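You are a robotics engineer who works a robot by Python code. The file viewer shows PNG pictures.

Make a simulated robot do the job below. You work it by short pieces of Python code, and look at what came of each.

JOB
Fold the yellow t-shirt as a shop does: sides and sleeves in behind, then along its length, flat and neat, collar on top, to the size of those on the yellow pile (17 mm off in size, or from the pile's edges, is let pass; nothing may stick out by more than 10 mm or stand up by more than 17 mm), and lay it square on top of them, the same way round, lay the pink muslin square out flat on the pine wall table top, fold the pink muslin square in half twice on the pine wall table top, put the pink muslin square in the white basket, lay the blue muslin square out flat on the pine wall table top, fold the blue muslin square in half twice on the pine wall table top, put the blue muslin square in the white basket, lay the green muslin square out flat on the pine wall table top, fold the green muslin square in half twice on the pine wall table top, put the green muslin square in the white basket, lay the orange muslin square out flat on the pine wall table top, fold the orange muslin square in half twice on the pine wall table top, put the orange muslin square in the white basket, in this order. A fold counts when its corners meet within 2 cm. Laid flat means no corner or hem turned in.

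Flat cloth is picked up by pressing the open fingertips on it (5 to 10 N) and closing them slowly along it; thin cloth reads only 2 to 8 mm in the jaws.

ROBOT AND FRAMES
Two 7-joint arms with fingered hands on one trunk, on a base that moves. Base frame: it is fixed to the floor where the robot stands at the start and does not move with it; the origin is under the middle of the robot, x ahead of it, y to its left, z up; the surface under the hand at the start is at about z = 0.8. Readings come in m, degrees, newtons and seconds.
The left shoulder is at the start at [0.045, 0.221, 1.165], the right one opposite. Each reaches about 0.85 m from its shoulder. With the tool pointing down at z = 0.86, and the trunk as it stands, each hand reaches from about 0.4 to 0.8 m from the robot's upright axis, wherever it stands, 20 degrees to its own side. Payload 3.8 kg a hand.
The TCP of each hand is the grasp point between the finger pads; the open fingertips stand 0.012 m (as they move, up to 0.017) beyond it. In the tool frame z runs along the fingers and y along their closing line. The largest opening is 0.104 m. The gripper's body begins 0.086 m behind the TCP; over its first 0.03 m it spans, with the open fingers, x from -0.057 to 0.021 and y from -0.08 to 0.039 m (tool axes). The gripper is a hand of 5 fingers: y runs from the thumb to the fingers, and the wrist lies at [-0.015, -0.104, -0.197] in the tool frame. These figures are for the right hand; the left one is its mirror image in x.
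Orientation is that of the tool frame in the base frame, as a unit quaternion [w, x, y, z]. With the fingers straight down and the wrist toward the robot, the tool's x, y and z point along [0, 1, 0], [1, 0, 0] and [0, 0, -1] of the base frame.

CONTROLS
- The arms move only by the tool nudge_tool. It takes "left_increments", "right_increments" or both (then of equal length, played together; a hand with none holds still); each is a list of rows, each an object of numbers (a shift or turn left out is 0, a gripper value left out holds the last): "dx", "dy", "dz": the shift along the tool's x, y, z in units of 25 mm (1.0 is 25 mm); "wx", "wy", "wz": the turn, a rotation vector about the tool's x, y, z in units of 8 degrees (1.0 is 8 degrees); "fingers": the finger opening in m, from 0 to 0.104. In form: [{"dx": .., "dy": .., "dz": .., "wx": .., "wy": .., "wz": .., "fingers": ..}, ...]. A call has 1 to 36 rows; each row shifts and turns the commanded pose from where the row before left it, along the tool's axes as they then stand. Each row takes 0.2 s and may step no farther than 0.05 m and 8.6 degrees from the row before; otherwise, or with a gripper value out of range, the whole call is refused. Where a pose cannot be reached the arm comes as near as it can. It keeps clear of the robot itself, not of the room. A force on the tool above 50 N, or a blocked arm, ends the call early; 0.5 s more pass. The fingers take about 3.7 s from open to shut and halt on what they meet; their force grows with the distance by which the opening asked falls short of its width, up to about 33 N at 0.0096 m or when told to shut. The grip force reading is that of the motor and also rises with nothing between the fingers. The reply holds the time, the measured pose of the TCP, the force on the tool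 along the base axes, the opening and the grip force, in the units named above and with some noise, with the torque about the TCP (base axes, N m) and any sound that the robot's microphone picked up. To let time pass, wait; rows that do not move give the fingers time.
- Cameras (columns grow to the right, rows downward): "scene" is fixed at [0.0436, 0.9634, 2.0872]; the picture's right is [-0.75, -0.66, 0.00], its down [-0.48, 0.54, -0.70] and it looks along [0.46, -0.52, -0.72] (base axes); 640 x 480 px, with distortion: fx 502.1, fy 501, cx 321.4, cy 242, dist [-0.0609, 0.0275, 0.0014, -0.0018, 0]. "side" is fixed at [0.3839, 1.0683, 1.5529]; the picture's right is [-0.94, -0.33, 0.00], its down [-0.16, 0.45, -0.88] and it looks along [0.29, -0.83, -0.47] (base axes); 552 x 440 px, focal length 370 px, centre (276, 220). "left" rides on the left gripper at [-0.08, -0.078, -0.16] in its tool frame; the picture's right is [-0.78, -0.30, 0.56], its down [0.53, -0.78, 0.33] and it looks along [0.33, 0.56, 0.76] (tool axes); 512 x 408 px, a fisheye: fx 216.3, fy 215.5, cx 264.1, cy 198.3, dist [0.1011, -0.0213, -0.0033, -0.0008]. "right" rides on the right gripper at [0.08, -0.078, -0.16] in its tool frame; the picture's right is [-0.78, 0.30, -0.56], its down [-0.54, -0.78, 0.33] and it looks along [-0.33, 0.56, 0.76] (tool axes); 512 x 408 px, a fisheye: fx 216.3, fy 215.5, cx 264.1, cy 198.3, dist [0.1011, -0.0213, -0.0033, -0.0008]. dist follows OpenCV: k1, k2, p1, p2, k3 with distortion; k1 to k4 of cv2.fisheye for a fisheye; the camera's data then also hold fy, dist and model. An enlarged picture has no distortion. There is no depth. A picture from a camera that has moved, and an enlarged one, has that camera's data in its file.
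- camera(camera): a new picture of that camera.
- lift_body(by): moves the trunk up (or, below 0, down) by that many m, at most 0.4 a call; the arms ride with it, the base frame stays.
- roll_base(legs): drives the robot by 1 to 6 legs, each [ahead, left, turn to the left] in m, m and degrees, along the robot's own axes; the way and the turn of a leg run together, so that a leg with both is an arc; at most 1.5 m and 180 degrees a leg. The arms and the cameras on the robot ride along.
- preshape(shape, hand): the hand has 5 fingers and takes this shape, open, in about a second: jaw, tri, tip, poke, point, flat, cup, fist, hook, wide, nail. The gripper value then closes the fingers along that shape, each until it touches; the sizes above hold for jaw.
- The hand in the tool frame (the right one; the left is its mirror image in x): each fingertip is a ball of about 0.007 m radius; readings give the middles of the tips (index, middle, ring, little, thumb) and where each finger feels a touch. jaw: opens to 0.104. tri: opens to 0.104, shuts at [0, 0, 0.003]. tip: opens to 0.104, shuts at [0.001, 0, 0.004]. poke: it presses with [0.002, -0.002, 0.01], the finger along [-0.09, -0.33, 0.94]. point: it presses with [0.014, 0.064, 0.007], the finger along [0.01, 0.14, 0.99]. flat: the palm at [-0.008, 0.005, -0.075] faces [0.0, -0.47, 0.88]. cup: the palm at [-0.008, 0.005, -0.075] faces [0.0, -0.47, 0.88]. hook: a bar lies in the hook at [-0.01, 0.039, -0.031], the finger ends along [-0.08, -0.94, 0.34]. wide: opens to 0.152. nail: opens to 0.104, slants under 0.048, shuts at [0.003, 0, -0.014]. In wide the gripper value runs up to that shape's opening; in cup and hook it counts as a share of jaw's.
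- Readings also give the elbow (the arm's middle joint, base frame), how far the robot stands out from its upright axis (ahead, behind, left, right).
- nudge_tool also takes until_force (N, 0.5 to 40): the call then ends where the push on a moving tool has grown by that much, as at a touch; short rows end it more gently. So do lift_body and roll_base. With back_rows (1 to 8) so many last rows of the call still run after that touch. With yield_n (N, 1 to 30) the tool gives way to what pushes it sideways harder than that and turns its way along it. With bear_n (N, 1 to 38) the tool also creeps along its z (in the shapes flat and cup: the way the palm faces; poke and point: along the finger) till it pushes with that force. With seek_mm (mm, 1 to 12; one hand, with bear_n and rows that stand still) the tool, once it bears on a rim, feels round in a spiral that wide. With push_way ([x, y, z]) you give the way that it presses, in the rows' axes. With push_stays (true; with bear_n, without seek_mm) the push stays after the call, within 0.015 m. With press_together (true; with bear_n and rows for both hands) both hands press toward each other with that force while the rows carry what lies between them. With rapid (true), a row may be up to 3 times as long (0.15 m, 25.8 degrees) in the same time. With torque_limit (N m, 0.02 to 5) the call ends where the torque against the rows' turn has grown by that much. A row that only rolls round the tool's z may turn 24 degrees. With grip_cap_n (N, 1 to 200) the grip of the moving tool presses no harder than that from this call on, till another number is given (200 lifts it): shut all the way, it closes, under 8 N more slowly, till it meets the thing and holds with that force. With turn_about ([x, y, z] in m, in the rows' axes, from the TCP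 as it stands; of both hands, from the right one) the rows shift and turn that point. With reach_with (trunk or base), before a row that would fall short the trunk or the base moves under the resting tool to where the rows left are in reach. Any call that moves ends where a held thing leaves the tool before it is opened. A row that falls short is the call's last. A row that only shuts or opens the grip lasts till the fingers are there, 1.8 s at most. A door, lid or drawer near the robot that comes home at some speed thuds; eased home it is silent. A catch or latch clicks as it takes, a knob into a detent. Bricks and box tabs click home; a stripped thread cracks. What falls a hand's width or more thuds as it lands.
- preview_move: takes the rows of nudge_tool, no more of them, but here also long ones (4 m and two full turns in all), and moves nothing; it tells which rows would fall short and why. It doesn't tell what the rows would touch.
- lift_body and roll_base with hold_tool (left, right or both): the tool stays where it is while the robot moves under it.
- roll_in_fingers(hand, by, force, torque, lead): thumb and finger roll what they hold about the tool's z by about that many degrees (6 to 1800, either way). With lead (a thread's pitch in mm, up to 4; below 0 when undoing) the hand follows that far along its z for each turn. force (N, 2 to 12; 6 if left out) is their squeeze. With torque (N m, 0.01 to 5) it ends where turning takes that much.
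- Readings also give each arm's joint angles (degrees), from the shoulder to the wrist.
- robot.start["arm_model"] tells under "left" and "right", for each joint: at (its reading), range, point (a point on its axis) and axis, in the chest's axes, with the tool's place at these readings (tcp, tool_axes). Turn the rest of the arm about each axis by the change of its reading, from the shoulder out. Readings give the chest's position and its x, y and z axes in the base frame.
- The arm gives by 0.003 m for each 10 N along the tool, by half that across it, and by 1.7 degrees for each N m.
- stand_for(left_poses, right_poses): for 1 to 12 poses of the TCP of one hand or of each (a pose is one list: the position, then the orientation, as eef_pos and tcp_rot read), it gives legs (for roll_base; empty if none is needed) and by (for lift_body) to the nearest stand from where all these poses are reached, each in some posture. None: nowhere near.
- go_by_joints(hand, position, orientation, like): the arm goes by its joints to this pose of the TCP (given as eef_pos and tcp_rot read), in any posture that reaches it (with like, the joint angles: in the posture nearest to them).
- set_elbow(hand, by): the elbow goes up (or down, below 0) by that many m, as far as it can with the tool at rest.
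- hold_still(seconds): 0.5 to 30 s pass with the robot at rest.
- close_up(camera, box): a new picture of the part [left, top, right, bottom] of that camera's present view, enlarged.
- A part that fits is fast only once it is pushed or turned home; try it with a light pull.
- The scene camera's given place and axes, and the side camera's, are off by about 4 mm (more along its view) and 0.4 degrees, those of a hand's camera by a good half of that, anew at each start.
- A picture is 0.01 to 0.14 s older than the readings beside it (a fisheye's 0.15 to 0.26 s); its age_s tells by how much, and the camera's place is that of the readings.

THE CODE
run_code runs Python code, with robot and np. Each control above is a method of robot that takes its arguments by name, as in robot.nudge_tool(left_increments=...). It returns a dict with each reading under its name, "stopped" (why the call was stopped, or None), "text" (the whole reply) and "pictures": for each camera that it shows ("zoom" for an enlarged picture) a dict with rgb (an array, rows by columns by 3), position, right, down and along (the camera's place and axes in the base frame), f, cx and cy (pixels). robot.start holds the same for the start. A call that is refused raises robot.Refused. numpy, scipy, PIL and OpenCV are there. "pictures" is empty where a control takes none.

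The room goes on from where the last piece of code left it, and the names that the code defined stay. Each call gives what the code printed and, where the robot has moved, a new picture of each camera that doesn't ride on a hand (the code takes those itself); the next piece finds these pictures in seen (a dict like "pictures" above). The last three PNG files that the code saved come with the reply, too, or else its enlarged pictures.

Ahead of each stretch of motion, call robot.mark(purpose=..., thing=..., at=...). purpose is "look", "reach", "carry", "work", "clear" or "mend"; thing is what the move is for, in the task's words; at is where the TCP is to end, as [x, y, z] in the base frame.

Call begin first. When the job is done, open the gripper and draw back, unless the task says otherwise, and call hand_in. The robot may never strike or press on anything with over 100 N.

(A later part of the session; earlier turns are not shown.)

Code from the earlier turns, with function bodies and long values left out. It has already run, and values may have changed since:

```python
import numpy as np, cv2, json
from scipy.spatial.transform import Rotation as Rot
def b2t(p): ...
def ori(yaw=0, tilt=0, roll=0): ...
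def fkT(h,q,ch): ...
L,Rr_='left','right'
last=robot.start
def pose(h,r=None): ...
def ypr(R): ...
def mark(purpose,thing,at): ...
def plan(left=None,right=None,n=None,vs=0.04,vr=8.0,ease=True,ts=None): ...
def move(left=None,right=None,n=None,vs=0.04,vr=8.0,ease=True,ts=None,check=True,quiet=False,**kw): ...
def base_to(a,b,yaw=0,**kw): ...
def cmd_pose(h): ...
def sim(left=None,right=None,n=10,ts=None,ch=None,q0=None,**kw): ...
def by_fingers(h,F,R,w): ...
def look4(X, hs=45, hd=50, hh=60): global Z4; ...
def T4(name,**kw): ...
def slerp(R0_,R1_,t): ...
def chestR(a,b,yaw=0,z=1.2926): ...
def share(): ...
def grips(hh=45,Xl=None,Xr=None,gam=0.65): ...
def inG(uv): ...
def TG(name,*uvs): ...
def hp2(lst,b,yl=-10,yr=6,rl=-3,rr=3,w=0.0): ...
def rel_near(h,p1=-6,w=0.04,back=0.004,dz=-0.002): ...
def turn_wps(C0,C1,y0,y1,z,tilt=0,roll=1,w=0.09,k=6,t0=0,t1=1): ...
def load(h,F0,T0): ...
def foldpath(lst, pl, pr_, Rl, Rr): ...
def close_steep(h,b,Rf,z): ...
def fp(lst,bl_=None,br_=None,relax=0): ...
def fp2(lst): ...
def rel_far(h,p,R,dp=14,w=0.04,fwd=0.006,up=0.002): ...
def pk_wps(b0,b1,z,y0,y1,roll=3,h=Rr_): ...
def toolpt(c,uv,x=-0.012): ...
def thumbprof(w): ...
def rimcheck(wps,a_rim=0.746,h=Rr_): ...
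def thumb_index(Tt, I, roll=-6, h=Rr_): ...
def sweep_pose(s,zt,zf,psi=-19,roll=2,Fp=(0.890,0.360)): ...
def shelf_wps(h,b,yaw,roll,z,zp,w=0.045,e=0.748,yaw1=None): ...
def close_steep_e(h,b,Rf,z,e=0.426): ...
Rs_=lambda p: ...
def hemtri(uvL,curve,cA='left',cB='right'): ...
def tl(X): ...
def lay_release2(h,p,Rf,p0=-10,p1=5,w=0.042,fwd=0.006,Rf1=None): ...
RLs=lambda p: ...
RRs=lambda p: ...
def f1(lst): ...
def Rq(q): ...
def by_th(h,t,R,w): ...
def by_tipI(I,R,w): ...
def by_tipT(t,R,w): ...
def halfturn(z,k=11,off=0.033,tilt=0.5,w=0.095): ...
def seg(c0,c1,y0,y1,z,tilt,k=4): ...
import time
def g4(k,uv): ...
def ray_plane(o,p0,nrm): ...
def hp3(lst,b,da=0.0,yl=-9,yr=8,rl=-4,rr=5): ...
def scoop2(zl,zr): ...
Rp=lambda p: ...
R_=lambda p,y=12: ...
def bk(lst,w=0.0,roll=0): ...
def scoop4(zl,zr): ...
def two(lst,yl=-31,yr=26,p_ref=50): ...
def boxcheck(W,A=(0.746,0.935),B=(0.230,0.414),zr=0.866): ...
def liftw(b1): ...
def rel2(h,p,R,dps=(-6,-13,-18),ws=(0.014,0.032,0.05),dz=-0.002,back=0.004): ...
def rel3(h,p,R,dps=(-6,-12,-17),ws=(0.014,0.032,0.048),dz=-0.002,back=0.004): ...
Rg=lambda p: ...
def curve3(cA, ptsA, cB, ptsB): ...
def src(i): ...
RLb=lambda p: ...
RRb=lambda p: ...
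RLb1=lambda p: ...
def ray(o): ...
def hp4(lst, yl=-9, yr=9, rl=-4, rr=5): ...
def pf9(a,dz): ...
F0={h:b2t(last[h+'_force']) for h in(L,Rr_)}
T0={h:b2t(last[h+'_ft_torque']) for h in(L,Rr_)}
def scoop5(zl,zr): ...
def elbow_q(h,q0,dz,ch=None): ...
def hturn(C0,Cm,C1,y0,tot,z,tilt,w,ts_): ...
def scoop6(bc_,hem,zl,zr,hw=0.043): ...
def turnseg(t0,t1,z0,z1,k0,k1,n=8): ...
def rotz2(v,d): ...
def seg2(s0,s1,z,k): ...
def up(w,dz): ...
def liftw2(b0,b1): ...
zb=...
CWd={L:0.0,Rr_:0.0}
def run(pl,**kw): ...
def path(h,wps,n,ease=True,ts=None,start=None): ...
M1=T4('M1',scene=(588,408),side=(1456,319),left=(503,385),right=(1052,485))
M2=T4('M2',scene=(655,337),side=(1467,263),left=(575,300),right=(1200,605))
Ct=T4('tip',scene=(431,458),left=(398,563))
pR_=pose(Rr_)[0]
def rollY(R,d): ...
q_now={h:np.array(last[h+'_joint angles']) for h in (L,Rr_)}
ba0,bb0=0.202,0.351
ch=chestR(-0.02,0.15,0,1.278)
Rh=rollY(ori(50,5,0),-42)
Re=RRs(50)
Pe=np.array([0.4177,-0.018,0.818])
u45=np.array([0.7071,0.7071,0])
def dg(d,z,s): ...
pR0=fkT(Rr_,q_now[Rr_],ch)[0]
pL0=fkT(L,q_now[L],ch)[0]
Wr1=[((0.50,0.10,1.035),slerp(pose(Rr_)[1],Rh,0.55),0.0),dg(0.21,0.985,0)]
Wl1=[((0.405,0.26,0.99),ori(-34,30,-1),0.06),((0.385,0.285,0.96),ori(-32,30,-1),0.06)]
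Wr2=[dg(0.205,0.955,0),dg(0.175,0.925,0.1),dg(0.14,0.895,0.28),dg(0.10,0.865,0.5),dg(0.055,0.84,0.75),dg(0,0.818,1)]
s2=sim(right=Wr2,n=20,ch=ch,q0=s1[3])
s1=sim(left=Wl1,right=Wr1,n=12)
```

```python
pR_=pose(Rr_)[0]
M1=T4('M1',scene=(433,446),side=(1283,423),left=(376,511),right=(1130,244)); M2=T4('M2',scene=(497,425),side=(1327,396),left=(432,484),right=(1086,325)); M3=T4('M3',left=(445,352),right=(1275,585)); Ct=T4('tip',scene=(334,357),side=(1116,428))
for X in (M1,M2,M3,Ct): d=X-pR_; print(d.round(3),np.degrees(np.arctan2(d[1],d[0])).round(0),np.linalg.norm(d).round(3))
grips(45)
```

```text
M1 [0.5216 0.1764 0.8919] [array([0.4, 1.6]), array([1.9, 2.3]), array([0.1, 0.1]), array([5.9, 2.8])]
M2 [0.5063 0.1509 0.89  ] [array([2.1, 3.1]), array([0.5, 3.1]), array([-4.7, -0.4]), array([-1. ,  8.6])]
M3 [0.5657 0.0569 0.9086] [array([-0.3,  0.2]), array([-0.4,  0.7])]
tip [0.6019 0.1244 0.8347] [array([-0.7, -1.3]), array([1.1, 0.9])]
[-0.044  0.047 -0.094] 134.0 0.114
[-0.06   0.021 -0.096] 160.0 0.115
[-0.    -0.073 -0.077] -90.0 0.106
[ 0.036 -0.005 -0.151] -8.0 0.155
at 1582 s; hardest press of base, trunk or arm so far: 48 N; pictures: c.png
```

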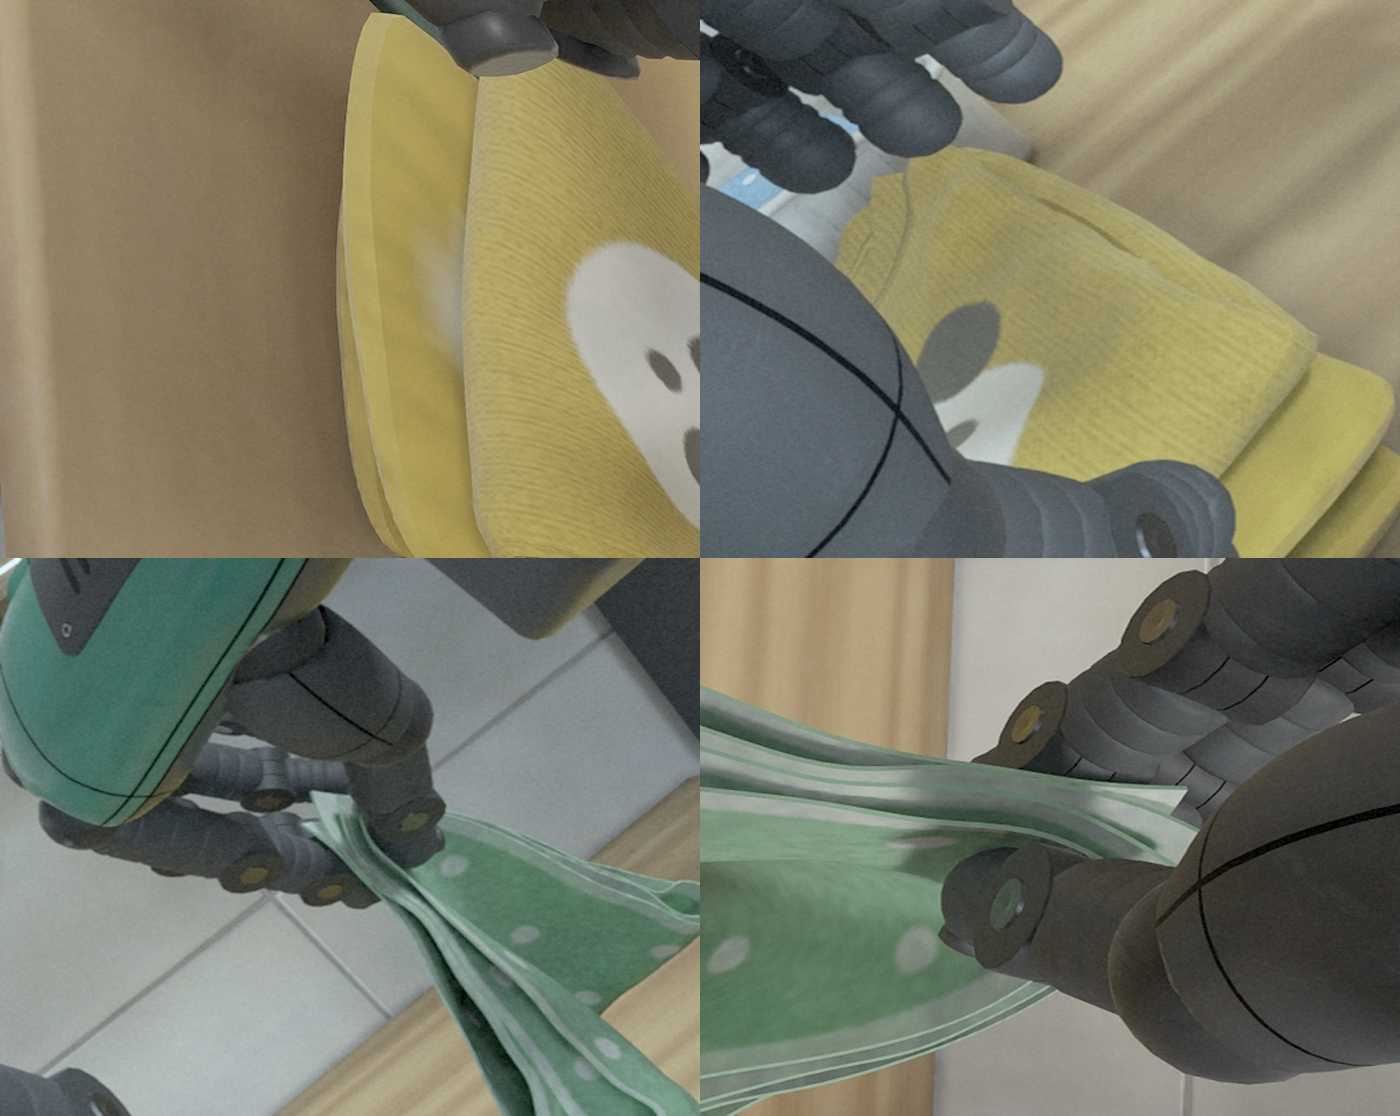

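```python
Rh=cmd_pose(Rr_)[1]
def dq(a,b,z,s): return (np.array([a,b,z]),slerp(Rh,Re,s),0.0)
Wr2=[dq(0.558,0.122,0.953,0.0),dq(0.53,0.098,0.925,0.08),dq(0.503,0.073,0.895,0.25),dq(0.478,0.047,0.866,0.48),dq(0.455,0.021,0.845,0.68)]
s2=sim(right=Wr2,n=18); print({k:v for k,v in s2[2].items() if v[0]<0.06})
r=move(right=Wr2,n=20)
time.sleep(0.5)
look4((0.51,0.07,0.82),48,52,110)
```

```text
err {'right': 0} arm-arm (0.095, 'palm', 'cam', 0) {}
   right [ 34.  52. -84. 103. -59. -44. 104.] sw82 E [ 0.11 -0.28  1.11]
{}
t 1586.7 base [-0.016  0.157] -0.55 chest z 1.279
  left [0.3846 0.2842 0.9603] ytr [-32.1  30.1  -1. ] w 0.0592 g 0.0 F [-0.6  0.   1.1] E [0.07 0.65 1.21] sw93 [ 41  78 -80 133 -26 -27  92]
  right [0.4545 0.0218 0.8448] ytr [ 19.8  39.9 -13.2] w 0.0 g 14.1 F [ 0.6 -0.2  0.6] E [ 0.11 -0.28  1.11] sw82 [ 34  52 -85 103 -59 -45 104]
at 1587 s; hardest press of base, trunk or arm so far: 48 N; pictures: scene, side, a.png, b.png
```

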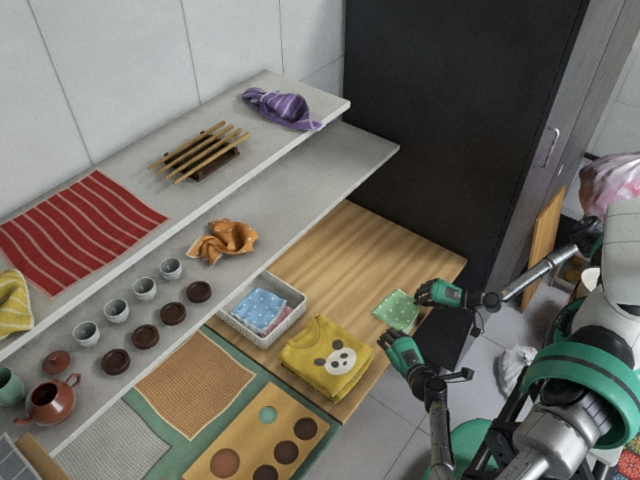

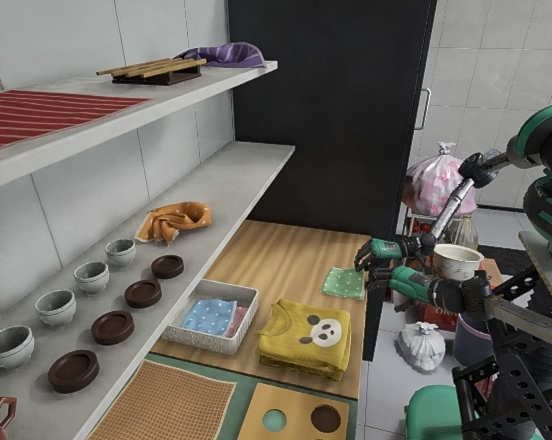

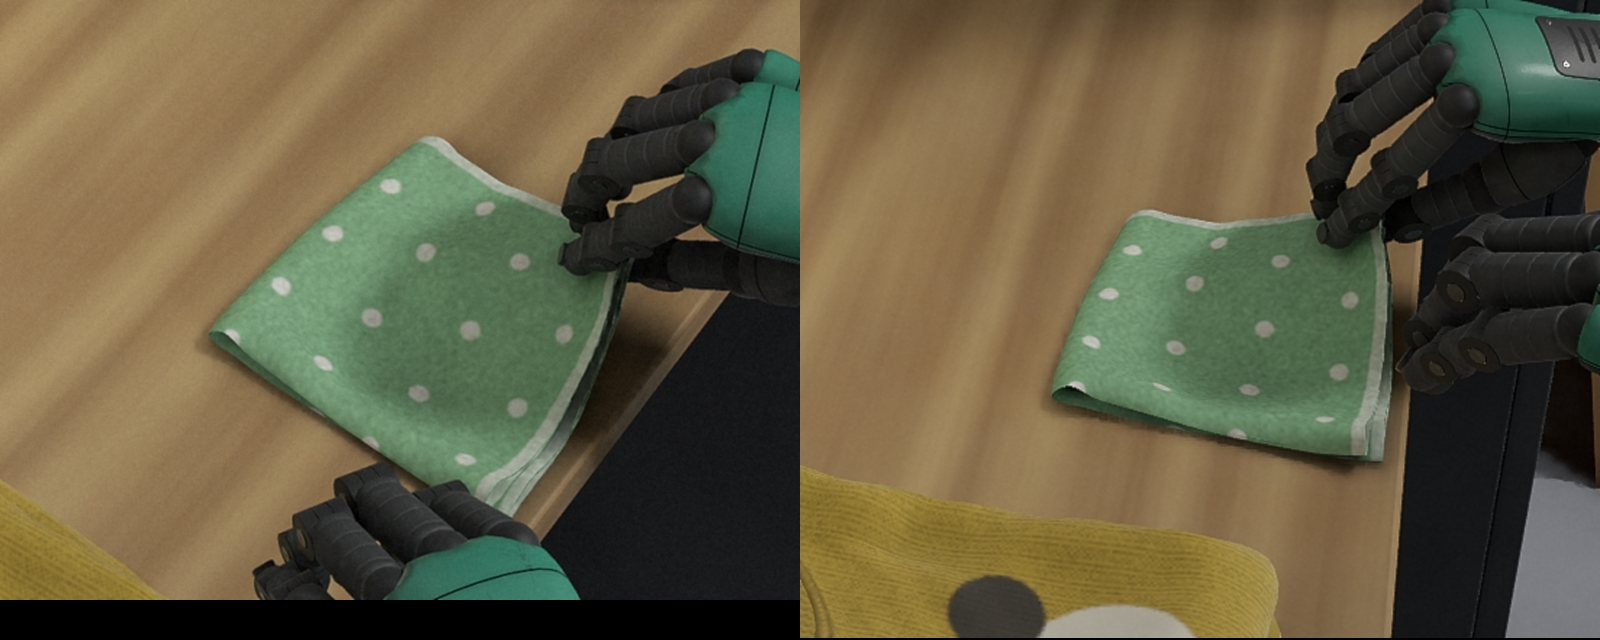

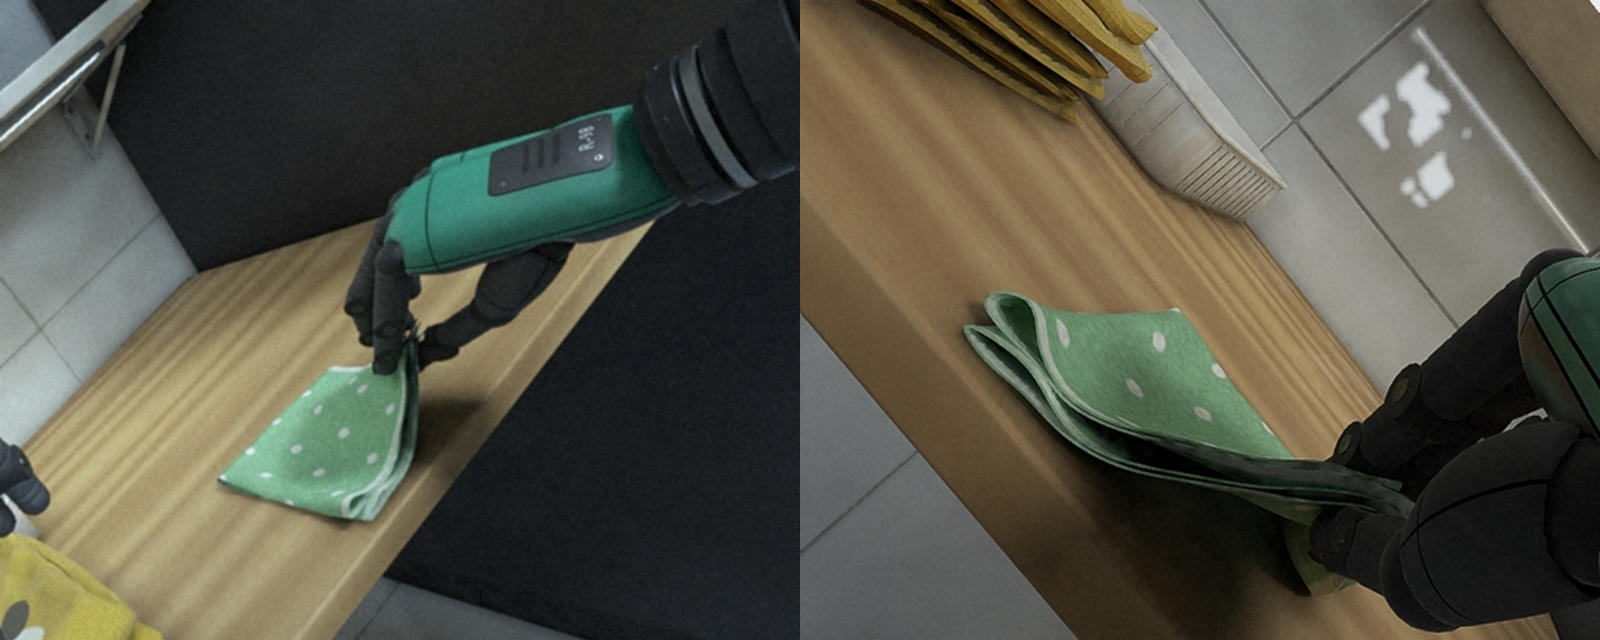

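```python
M2=T4('M2',side=(1383,461),left=(372,521),right=(964,327)); M1=T4('M1 loop',side=(1364,454),left=(347,516),right=(987,312)); Ct=T4('tip',scene=(209,333),side=(1052,399),left=(218,481)); M3=T4('M3',scene=(424,138),side=(1133,213),left=(331,368))
T4('dot',scene=(517,408),side=(1339,372),right=(1133,388)); T4('dot',scene=(563,334),side=(1349,300),right=(1202,414))
print(pose(Rr_)[0])
```

```text
M2 [0.4312 0.1204 0.8013] [array([4.7, 3.8]), array([-2.1,  0.4]), array([7.8, 2.8])]
M1 loop [0.4405 0.1236 0.8054] [array([1.8, 3.9]), array([1. , 1.1]), array([ 9.6, -0.7])]
tip [0.5676 0.1127 0.8004] [array([1.5, 1.3]), array([-0.9, -0.2]), array([-0.1, -0.1])]
M3 [ 0.5519 -0.0203  0.8019] [array([ 4.3, -2. ]), array([-0.4,  2.5]), array([-1.2,  0.2])]
dot [0.4534 0.0854 0.8165] [array([-3.7,  4.6]), array([2.7, 0.3]), array([6.4, 1.8])]
dot [0.4516 0.0625 0.8332] [array([-7.3, 12.4]), array([4.6, 4.6]), array([21.2,  3.3])]
[0.4545 0.0218 0.8448]
at 1587 s; hardest press of base, trunk or arm so far: 48 N; pictures: none, as the robot has not moved
```

```python
YL,YR=-27,15
bLs=0.092; zl=0.8038
wl=[by_fingers(L,(0.467,bLs+0.012,0.86),RLs(38),0.08),by_fingers(L,(0.467,bLs,zl+0.012),RLs(38),0.08),by_fingers(L,(0.467,bLs,zl),RLs(38),0.08),by_fingers(L,(0.449,bLs,zl),RLs(49),0.054),by_fingers(L,(0.433,bLs,zl),RLs(58),0.03)]+close_steep(L,bLs,RLs,zl+0.0006)
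Wl=[((0.40,0.2,0.905),ori(-29,34,-2),0.072)]+wl[:3]
Wr=[dq(0.452,0.016,0.837,0.85),dq(0.45,0.011,0.828,1),dq(0.449,0.009,0.826,1),dq(0.449,0.009,0.826,1)]
s1=sim(left=Wl,right=Wr,n=18); print({k:v for k,v in s1[2].items() if v[0]<0.06})
Wr2=[((0.432,0.008,0.822),RRs(52),0.0),((0.419,0.007,0.815),RRs(54),0.0)]
s2=sim(left=wl[3:5],right=Wr2,n=10,q0=s1[3]); print({k:v for k,v in s2[2].items() if v[0]<0.06})
Wr3=[((0.418,0.007,0.815),RRs(54),0.0)]*3+[((0.418,0.007,0.816),RRs(51),0.0),((0.418,0.007,0.817),RRs(50),0.0)]
s3=sim(left=wl[5:],right=Wr3,n=10,q0=s2[3]); print({k:v for k,v in s3[2].items() if v[0]<0.06})
```

```text
err {'left': 0, 'right': 0.0001} arm-arm (0.022, 'cam', 'cam', 16) {}
   left [ 28.  26. -82.  83. -65. -38. 115.] sw57 E [0.13 0.47 1.03]
   right [ 29.  48. -85.  92. -80. -53. 138.] sw85 E [ 0.1  -0.27  1.09]
{('left', 'table'): (0.007, 'knuck', 17), ('right', 'table'): (0.05, 'knuck', 17)}
err {'left': 0, 'right': 0.0001} arm-arm (0.026, 'cam', 'cam', 0) {}
   left [ 26.  19. -89.  68. -96. -57. 142.] sw57 E [0.12 0.44 1.02]
   right [ 25.  48. -87.  90. -86. -60. 143.] sw87 E [ 0.09 -0.27  1.08]
{('left', 'table'): (0.006, 'knuck', 0), ('left', 'body'): (0.041, 'fore', 9), ('right', 'table'): (0.042, 'knuck', 9)}
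err {'left': 0.0001, 'right': 0} arm-arm (0.017, 'cam', 'cam', 9) {}
   left [ 26.  26. -84.  84. -82. -47. 125.] sw54 E [0.12 0.47 1.03]
   right [ 26.  50. -86.  94. -82. -56. 139.] sw86 E [ 0.09 -0.27  1.09]
{('left', 'table'): (0.016, 'knuck', 0), ('left', 'body'): (0.04, 'fore', 1), ('right', 'table'): (0.042, 'knuck', 0)}
at 1587 s; hardest press of base, trunk or arm so far: 48 N; pictures: none, as the robot has not moved
```

```python
F0[L]=b2t(last['left_force']); T0[L]=b2t(last['left_ft_torque'])
mark('reach','green muslin square',wl[2][0])
r=move(left=Wl,right=Wr,n=18,ts=[0.36,0.66,0.86,1])
load(L,F0[L],T0[L])
grips(55,Xl=(0.452,0.095,0.8),Xr=(0.45,0.02,0.82))
```

```text
t 1590.5 base [-0.016  0.157] -0.55 chest z 1.278
  left [0.4317 0.1088 0.7791] ytr [-26.9  38.1  -1.8] w 0.0798 g 0.0 F [-1.   0.6  3.5] E [0.13 0.47 1.03] sw58 [ 29  26 -83  83 -65 -39 114]
  right [0.4487 0.0093 0.8257] ytr [15.  50.   2.8] w 0.0 g 14.4 F [ 0.6 -0.2  0.5] E [ 0.1  -0.27  1.08] sw85 [ 28  48 -84  92 -80 -52 138]
left Fz 2.4 load at tool x,y [-0.006  0.048]
at 1596 s; hardest press of base, trunk or arm so far: 48 N; pictures: scene, side, c.png
```

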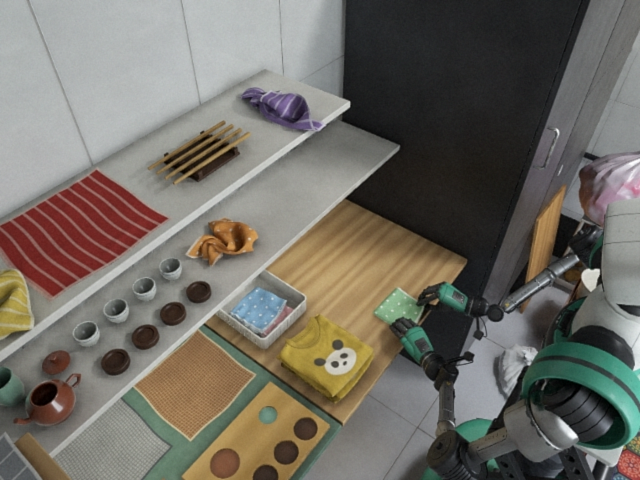

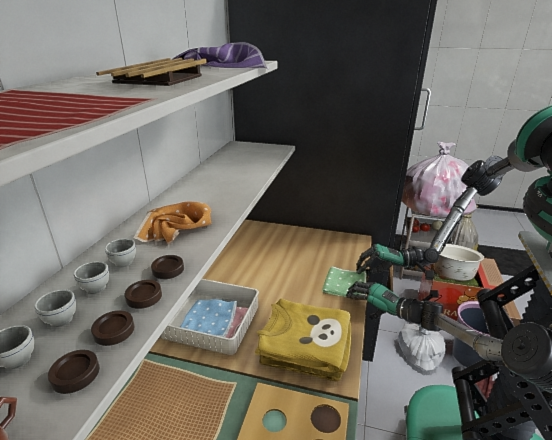

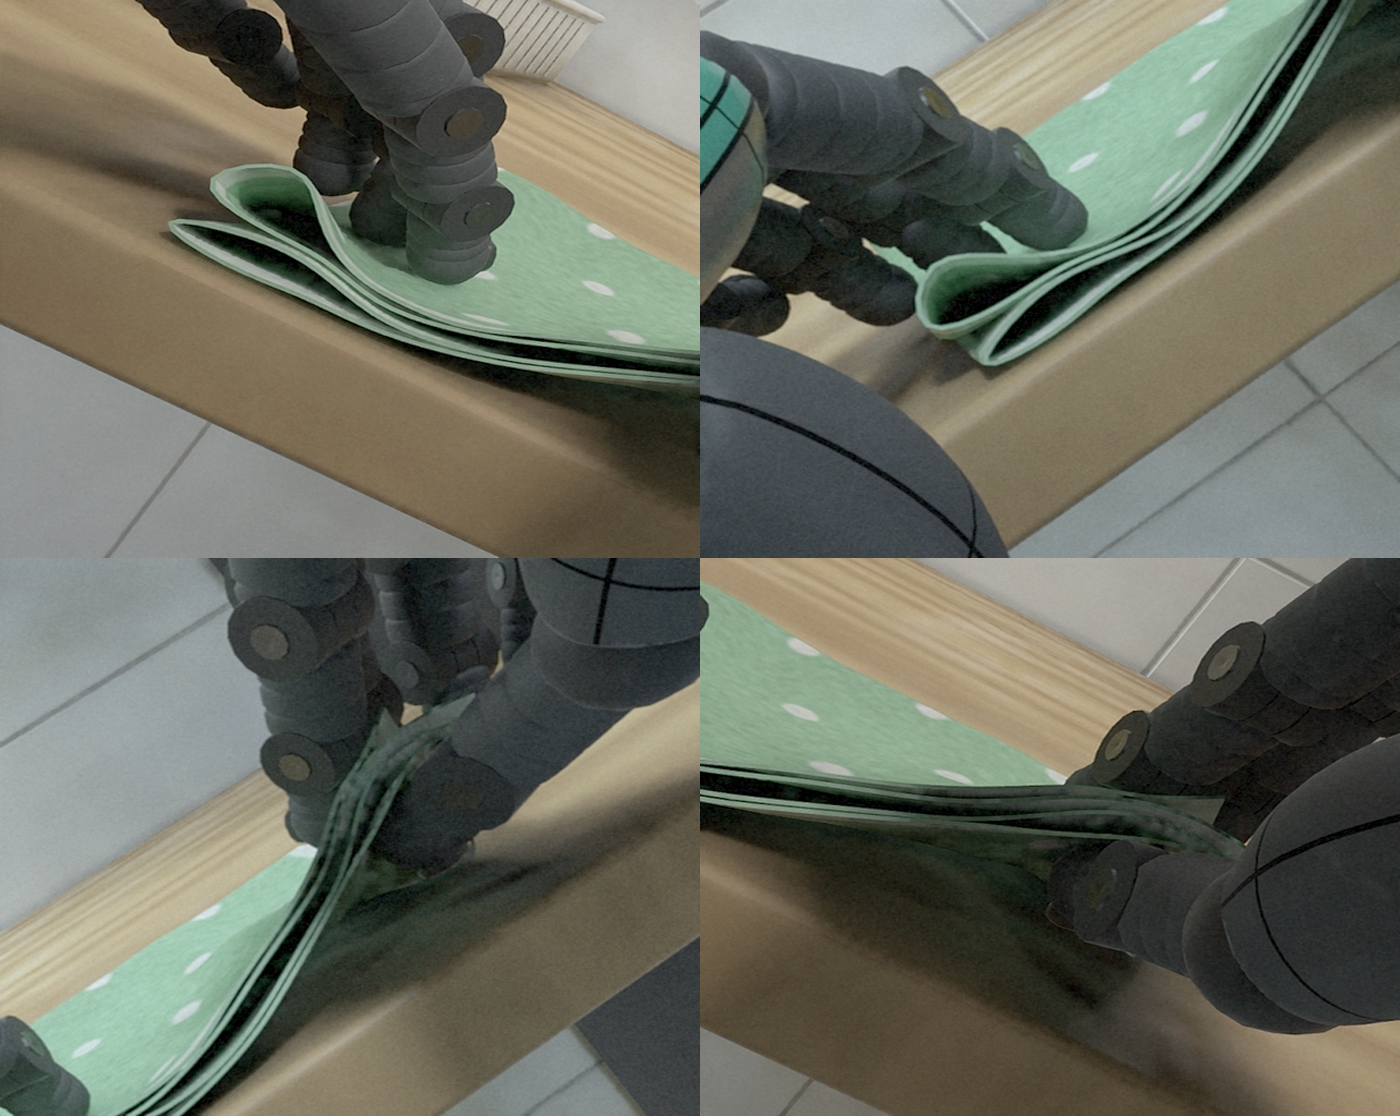

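```python
mark('work','green muslin square',wl[4][0])
Wr2=[((0.433,0.009,0.821),RRs(52),0.0),((0.419,0.009,0.815),RRs(54),0.0)]
r=move(left=wl[3:5],right=Wr2,n=10,ts=[0.5,1])
load(L,F0[L],T0[L])
grips(50,Xl=(0.425,0.092,0.8),Xr=(0.425,0.015,0.81))
```

```text
t 1598.3 base [-0.016  0.157] -0.55 chest z 1.279
  left [0.4188 0.0993 0.7885] ytr [-27.1  57.9  -2.2] w 0.0311 g 0.1 F [-0.8 -0.   3. ] E [0.13 0.44 1.02] sw58 [ 26  20 -89  68 -95 -57 142]
  right [0.4202 0.0089 0.816 ] ytr [14.9 54.2  3.1] w 0.0 g 14.2 F [-10.2   4.9  14. ] E [ 0.09 -0.26  1.08] sw86 [ 26  47 -87  90 -86 -60 143]
left Fz 1.9 load at tool x,y [-0.019 -0.003]
at 1604 s; hardest press of base, trunk or arm so far: 48 N; pictures: scene, side, c.png
```

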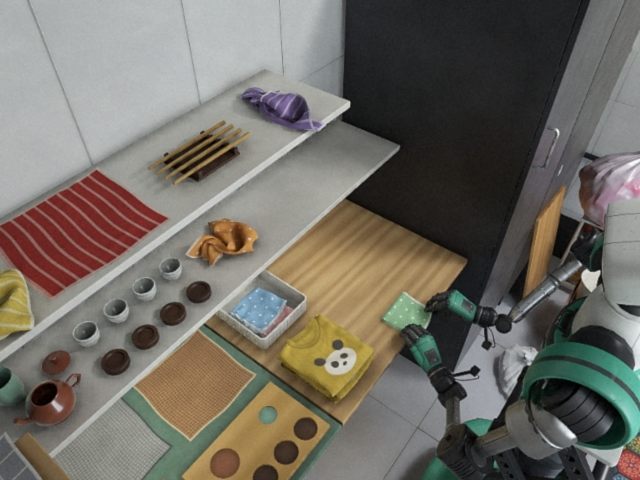

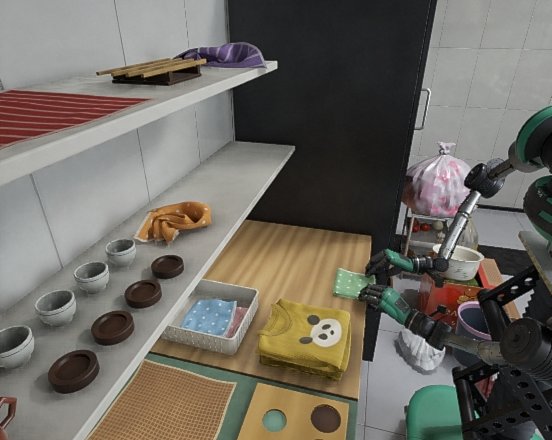

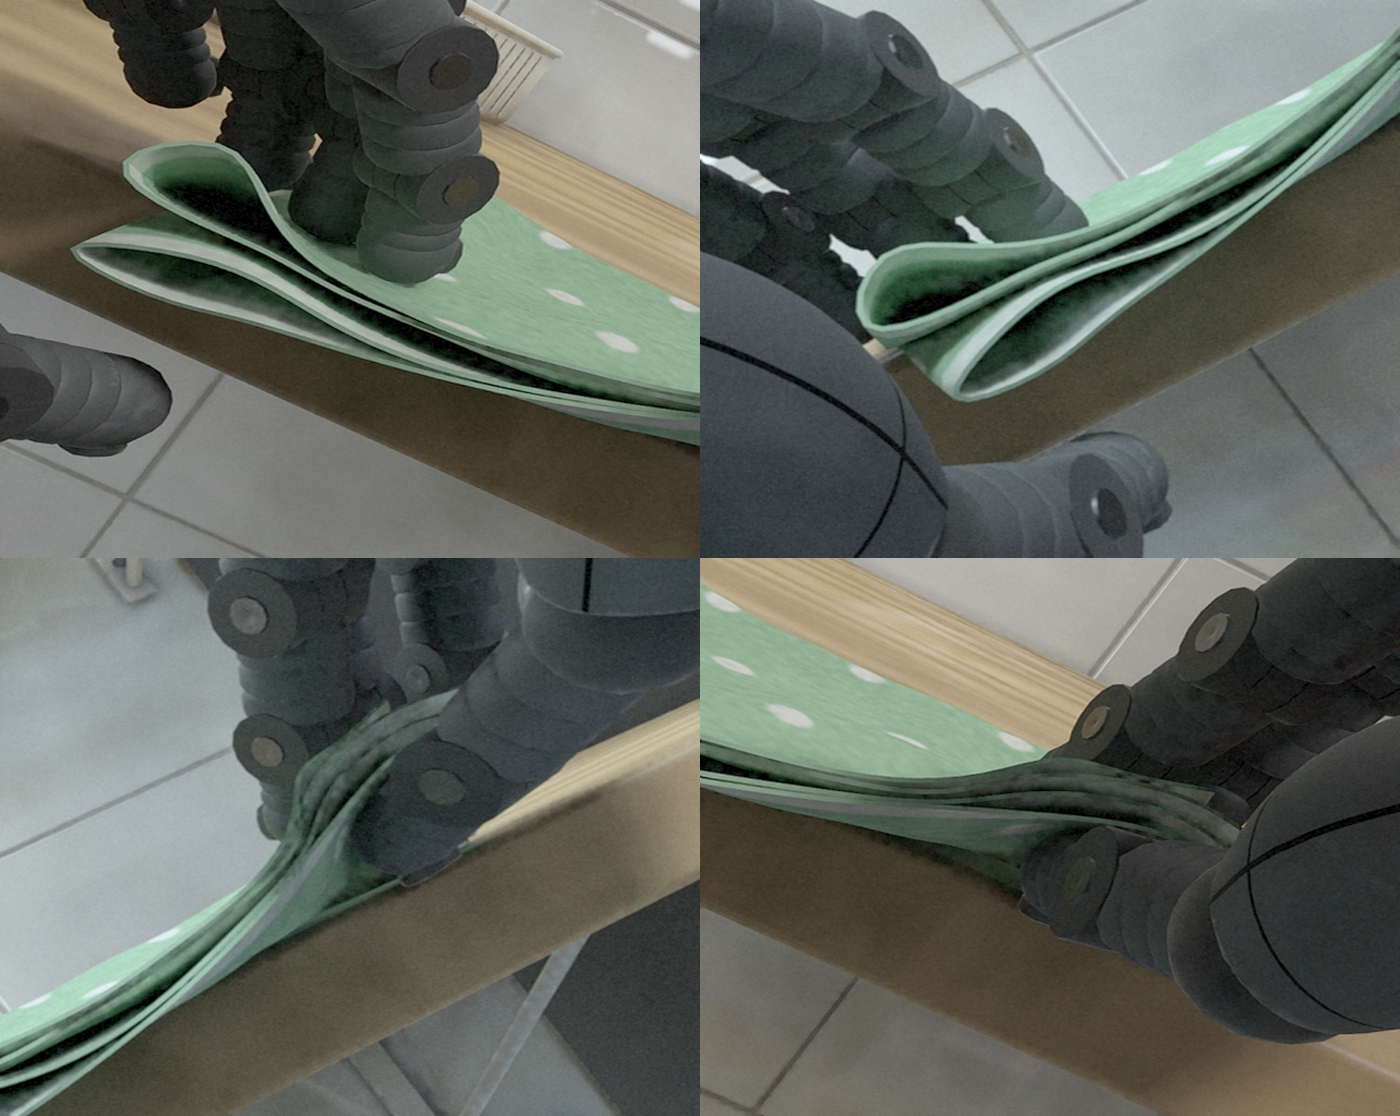

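```python
Wr3=[((0.4165,0.009,0.8135),RRs(52),0.0)]+[((0.4165,0.009,0.814),RRs(50),0.0)]*5
r=move(left=wl[5:]+[wl[-1]],right=Wr3,n=12,ease=False,ts=[1/6,2/6,3/6,4/6,5/6,1])
time.sleep(0.6)
grips(45)
```

```text
t 1612.4 base [-0.016  0.157] -0.55 chest z 1.279
  left [0.4181 0.095  0.8144] ytr [-26.9  50.3  -1.8] w 0.0084 g 6.1 F [-1.  -0.   0.8] E [0.12 0.47 1.03] sw54 [ 26  26 -84  84 -82 -48 125]
  right [0.4157 0.0089 0.8207] ytr [15.1 50.2  3.2] w 0.0 g 14.5 F [ 0.6 -0.3  0.2] E [ 0.09 -0.28  1.09] sw86 [ 26  50 -86  96 -82 -56 138]
at 1619 s; hardest press of base, trunk or arm so far: 48 N; pictures: scene, side, c.png
```

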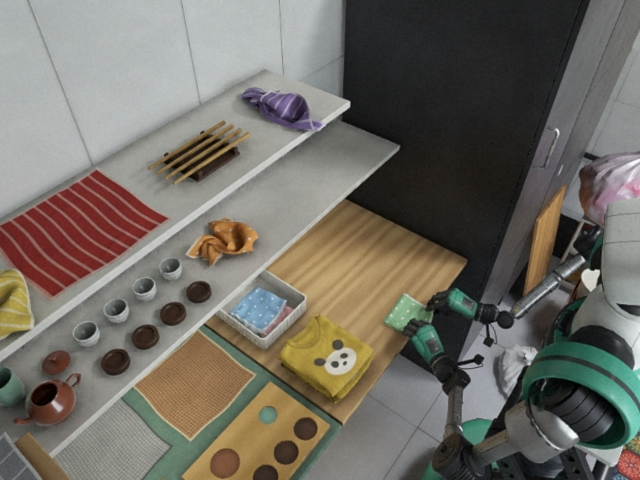

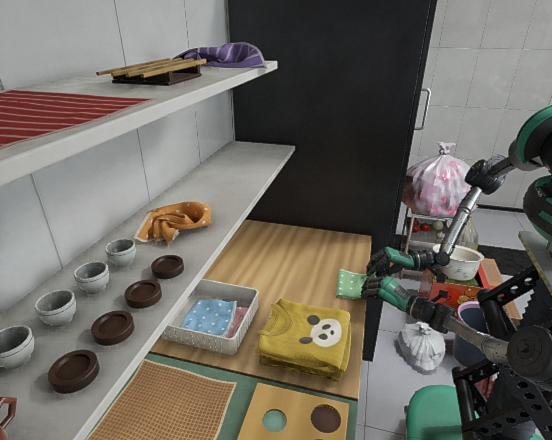

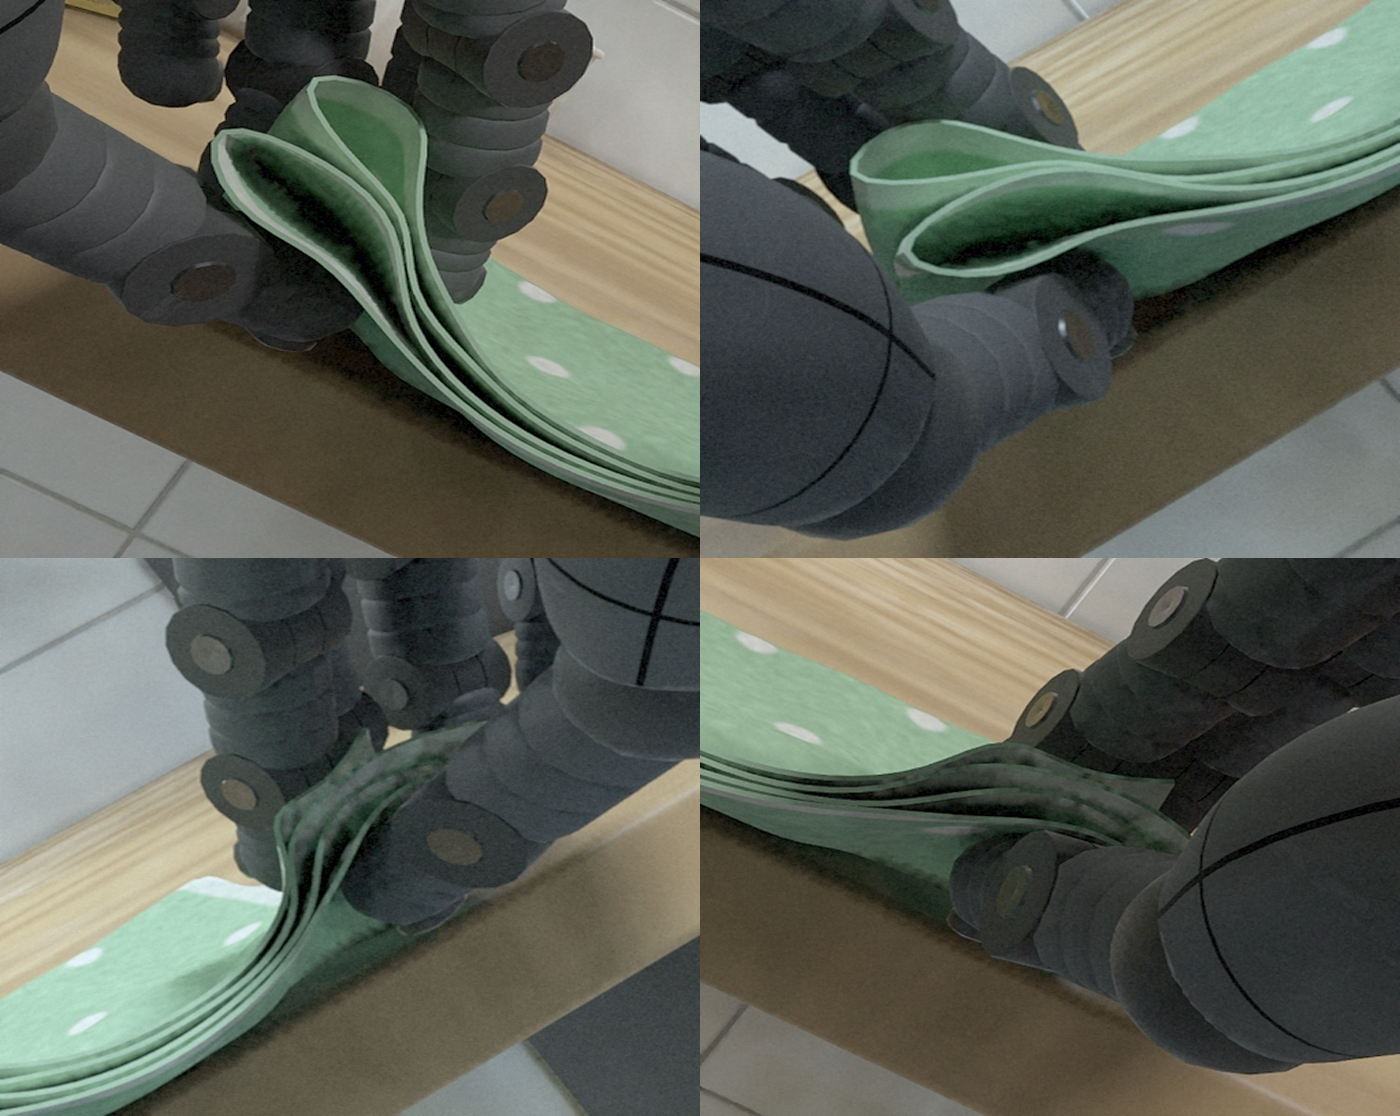

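```python
print(CWd)
mark('carry','green muslin square',(0.45,0.10,0.997))
Wf=liftw2(0.053,0.10)
pl=plan(**Wf,n=16); print(max(x['fingers'] for v in pl.values() for x in v))
s1=sim(**Wf,n=16); print({k:v for k,v in s1[2].items() if v[0]<0.06})
r=move(**Wf,n=16)
time.sleep(1.0)
look4((0.47,0.10,0.94),48,52,110)
```

```text
{'left': 0.0, 'right': 0.0}
0.0
err {'left': 0, 'right': 0} arm-arm (0.02, 'cam', 'cam', 0) {}
   left [ 53.  47. -80. 122.  -1. -45.  71.] sw73 E [0.18 0.56 1.14]
   right [ 64.  65. -91. 126.  -5. -33.  83.] sw89 E [ 0.13 -0.32  1.21]
{('left', 'table'): (0.053, 'knuck', 0), ('left', 'body'): (0.047, 'fore', 0), ('right', 'table'): (0.058, 'knuck', 0)}
t 1624.1 base [-0.016  0.157] -0.55 chest z 1.278
  left [0.449  0.14   0.9945] ytr [-32.1  29.7  -2.3] w 0.008 g 5.8 F [-0.8  0.1  0.7] E [0.19 0.56 1.15] sw73 [ 54  47 -81 122   0 -45  71]
  right [0.4505 0.0582 0.9971] ytr [28.9 29.9  2.8] w 0.0 g 13.9 F [ 0.4 -0.2  0.2] E [ 0.13 -0.32  1.2 ] sw88 [ 64  65 -90 126  -4 -33  82]
at 1625 s; hardest press of base, trunk or arm so far: 48 N; pictures: scene, side, a.png, b.png
```

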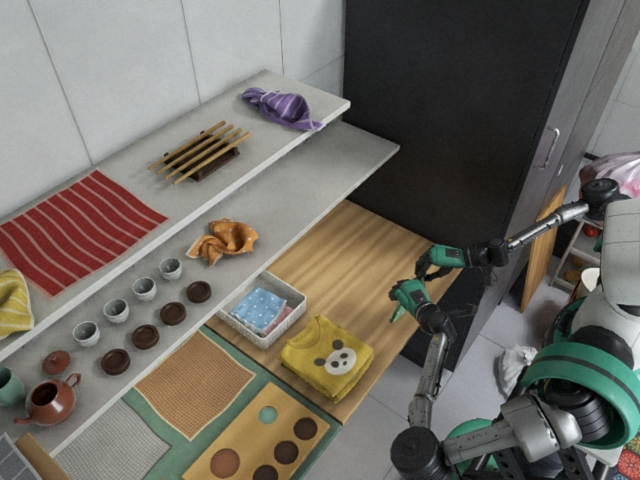

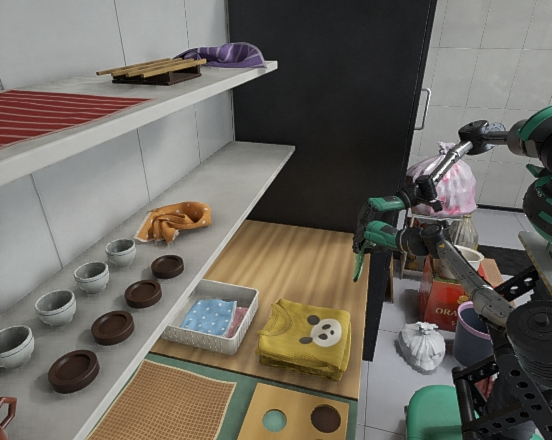

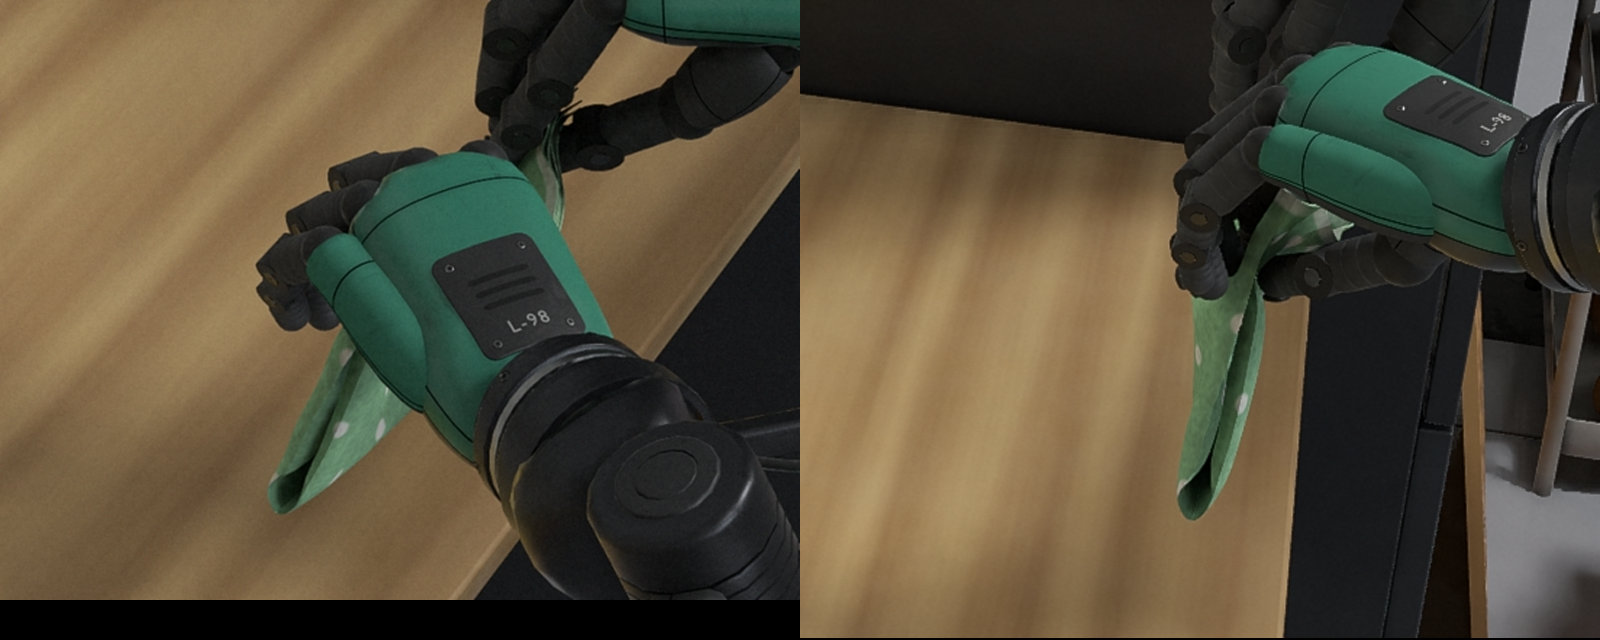

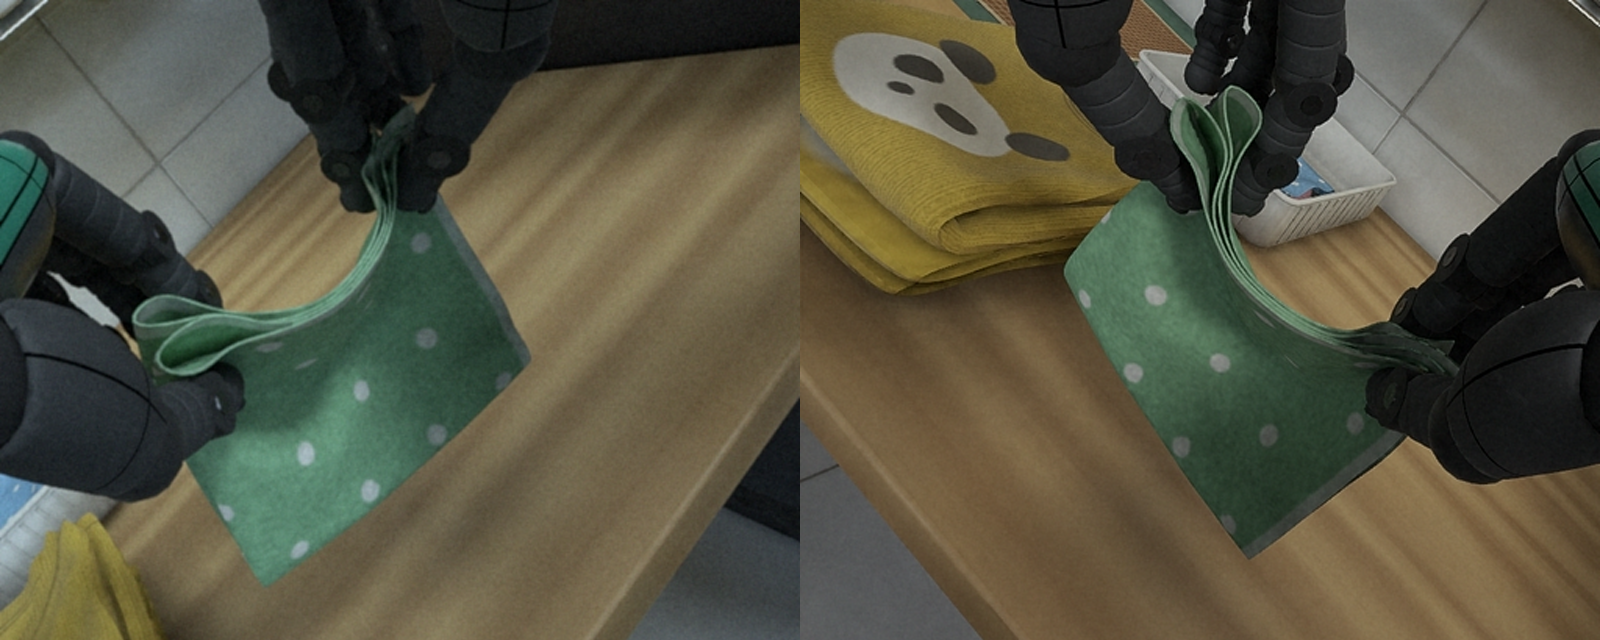

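```python
pc=(pose(L)[0]+pose(Rr_)[0])/2
for nm,kw in (('foldL',dict(scene=(279,514),side=(1191,520),right=(1064,266),left=(266,586))),('foldR',dict(left=(531,358),right=(1251,559)))):
    X=T4(nm,**kw); print('  rel',(X-pc).round(3))
    zb=X[2] if nm=='foldL' else min(zb,X[2])
if zb>0.883:
    mark('carry','green muslin square',(0.828,0.322,0.855))
    r=base_to(0.196,0.37)
    time.sleep(0.8)
    look4((0.76,0.32,0.9),55,60,120)
```

```text
foldL [0.464  0.1831 0.9091] [array([2.5, 4. ]), array([5.4, 2. ]), array([9.1, 4.3]), array([-7.1,  2.9])]
  rel [ 0.014  0.084 -0.087]
foldR [0.4412 0.0516 0.9013] [array([0.5, 0.3]), array([ 0.4, -0.4])]
  rel [-0.009 -0.048 -0.094]
t 1628.0 base [0.191 0.368] 0.35 chest z 1.278
  left [0.6608 0.3643 0.9943] ytr [-31.1  29.7  -2.3] w 0.008 g 5.9 F [-0.5  0.1  0.8] E [0.39 0.78 1.14] sw73 [ 54  47 -81 122  -1 -45  71]
  right [0.6638 0.2826 0.9972] ytr [29.9 29.8  2.8] w 0.0 g 13.9 F [ 0.6 -0.3  0.1] E [ 0.35 -0.1   1.2 ] sw88 [ 64  65 -90 126  -4 -33  82]
at 1635 s; hardest press of base, trunk or arm so far: 48 N; pictures: scene, side, a.png, b.png
```

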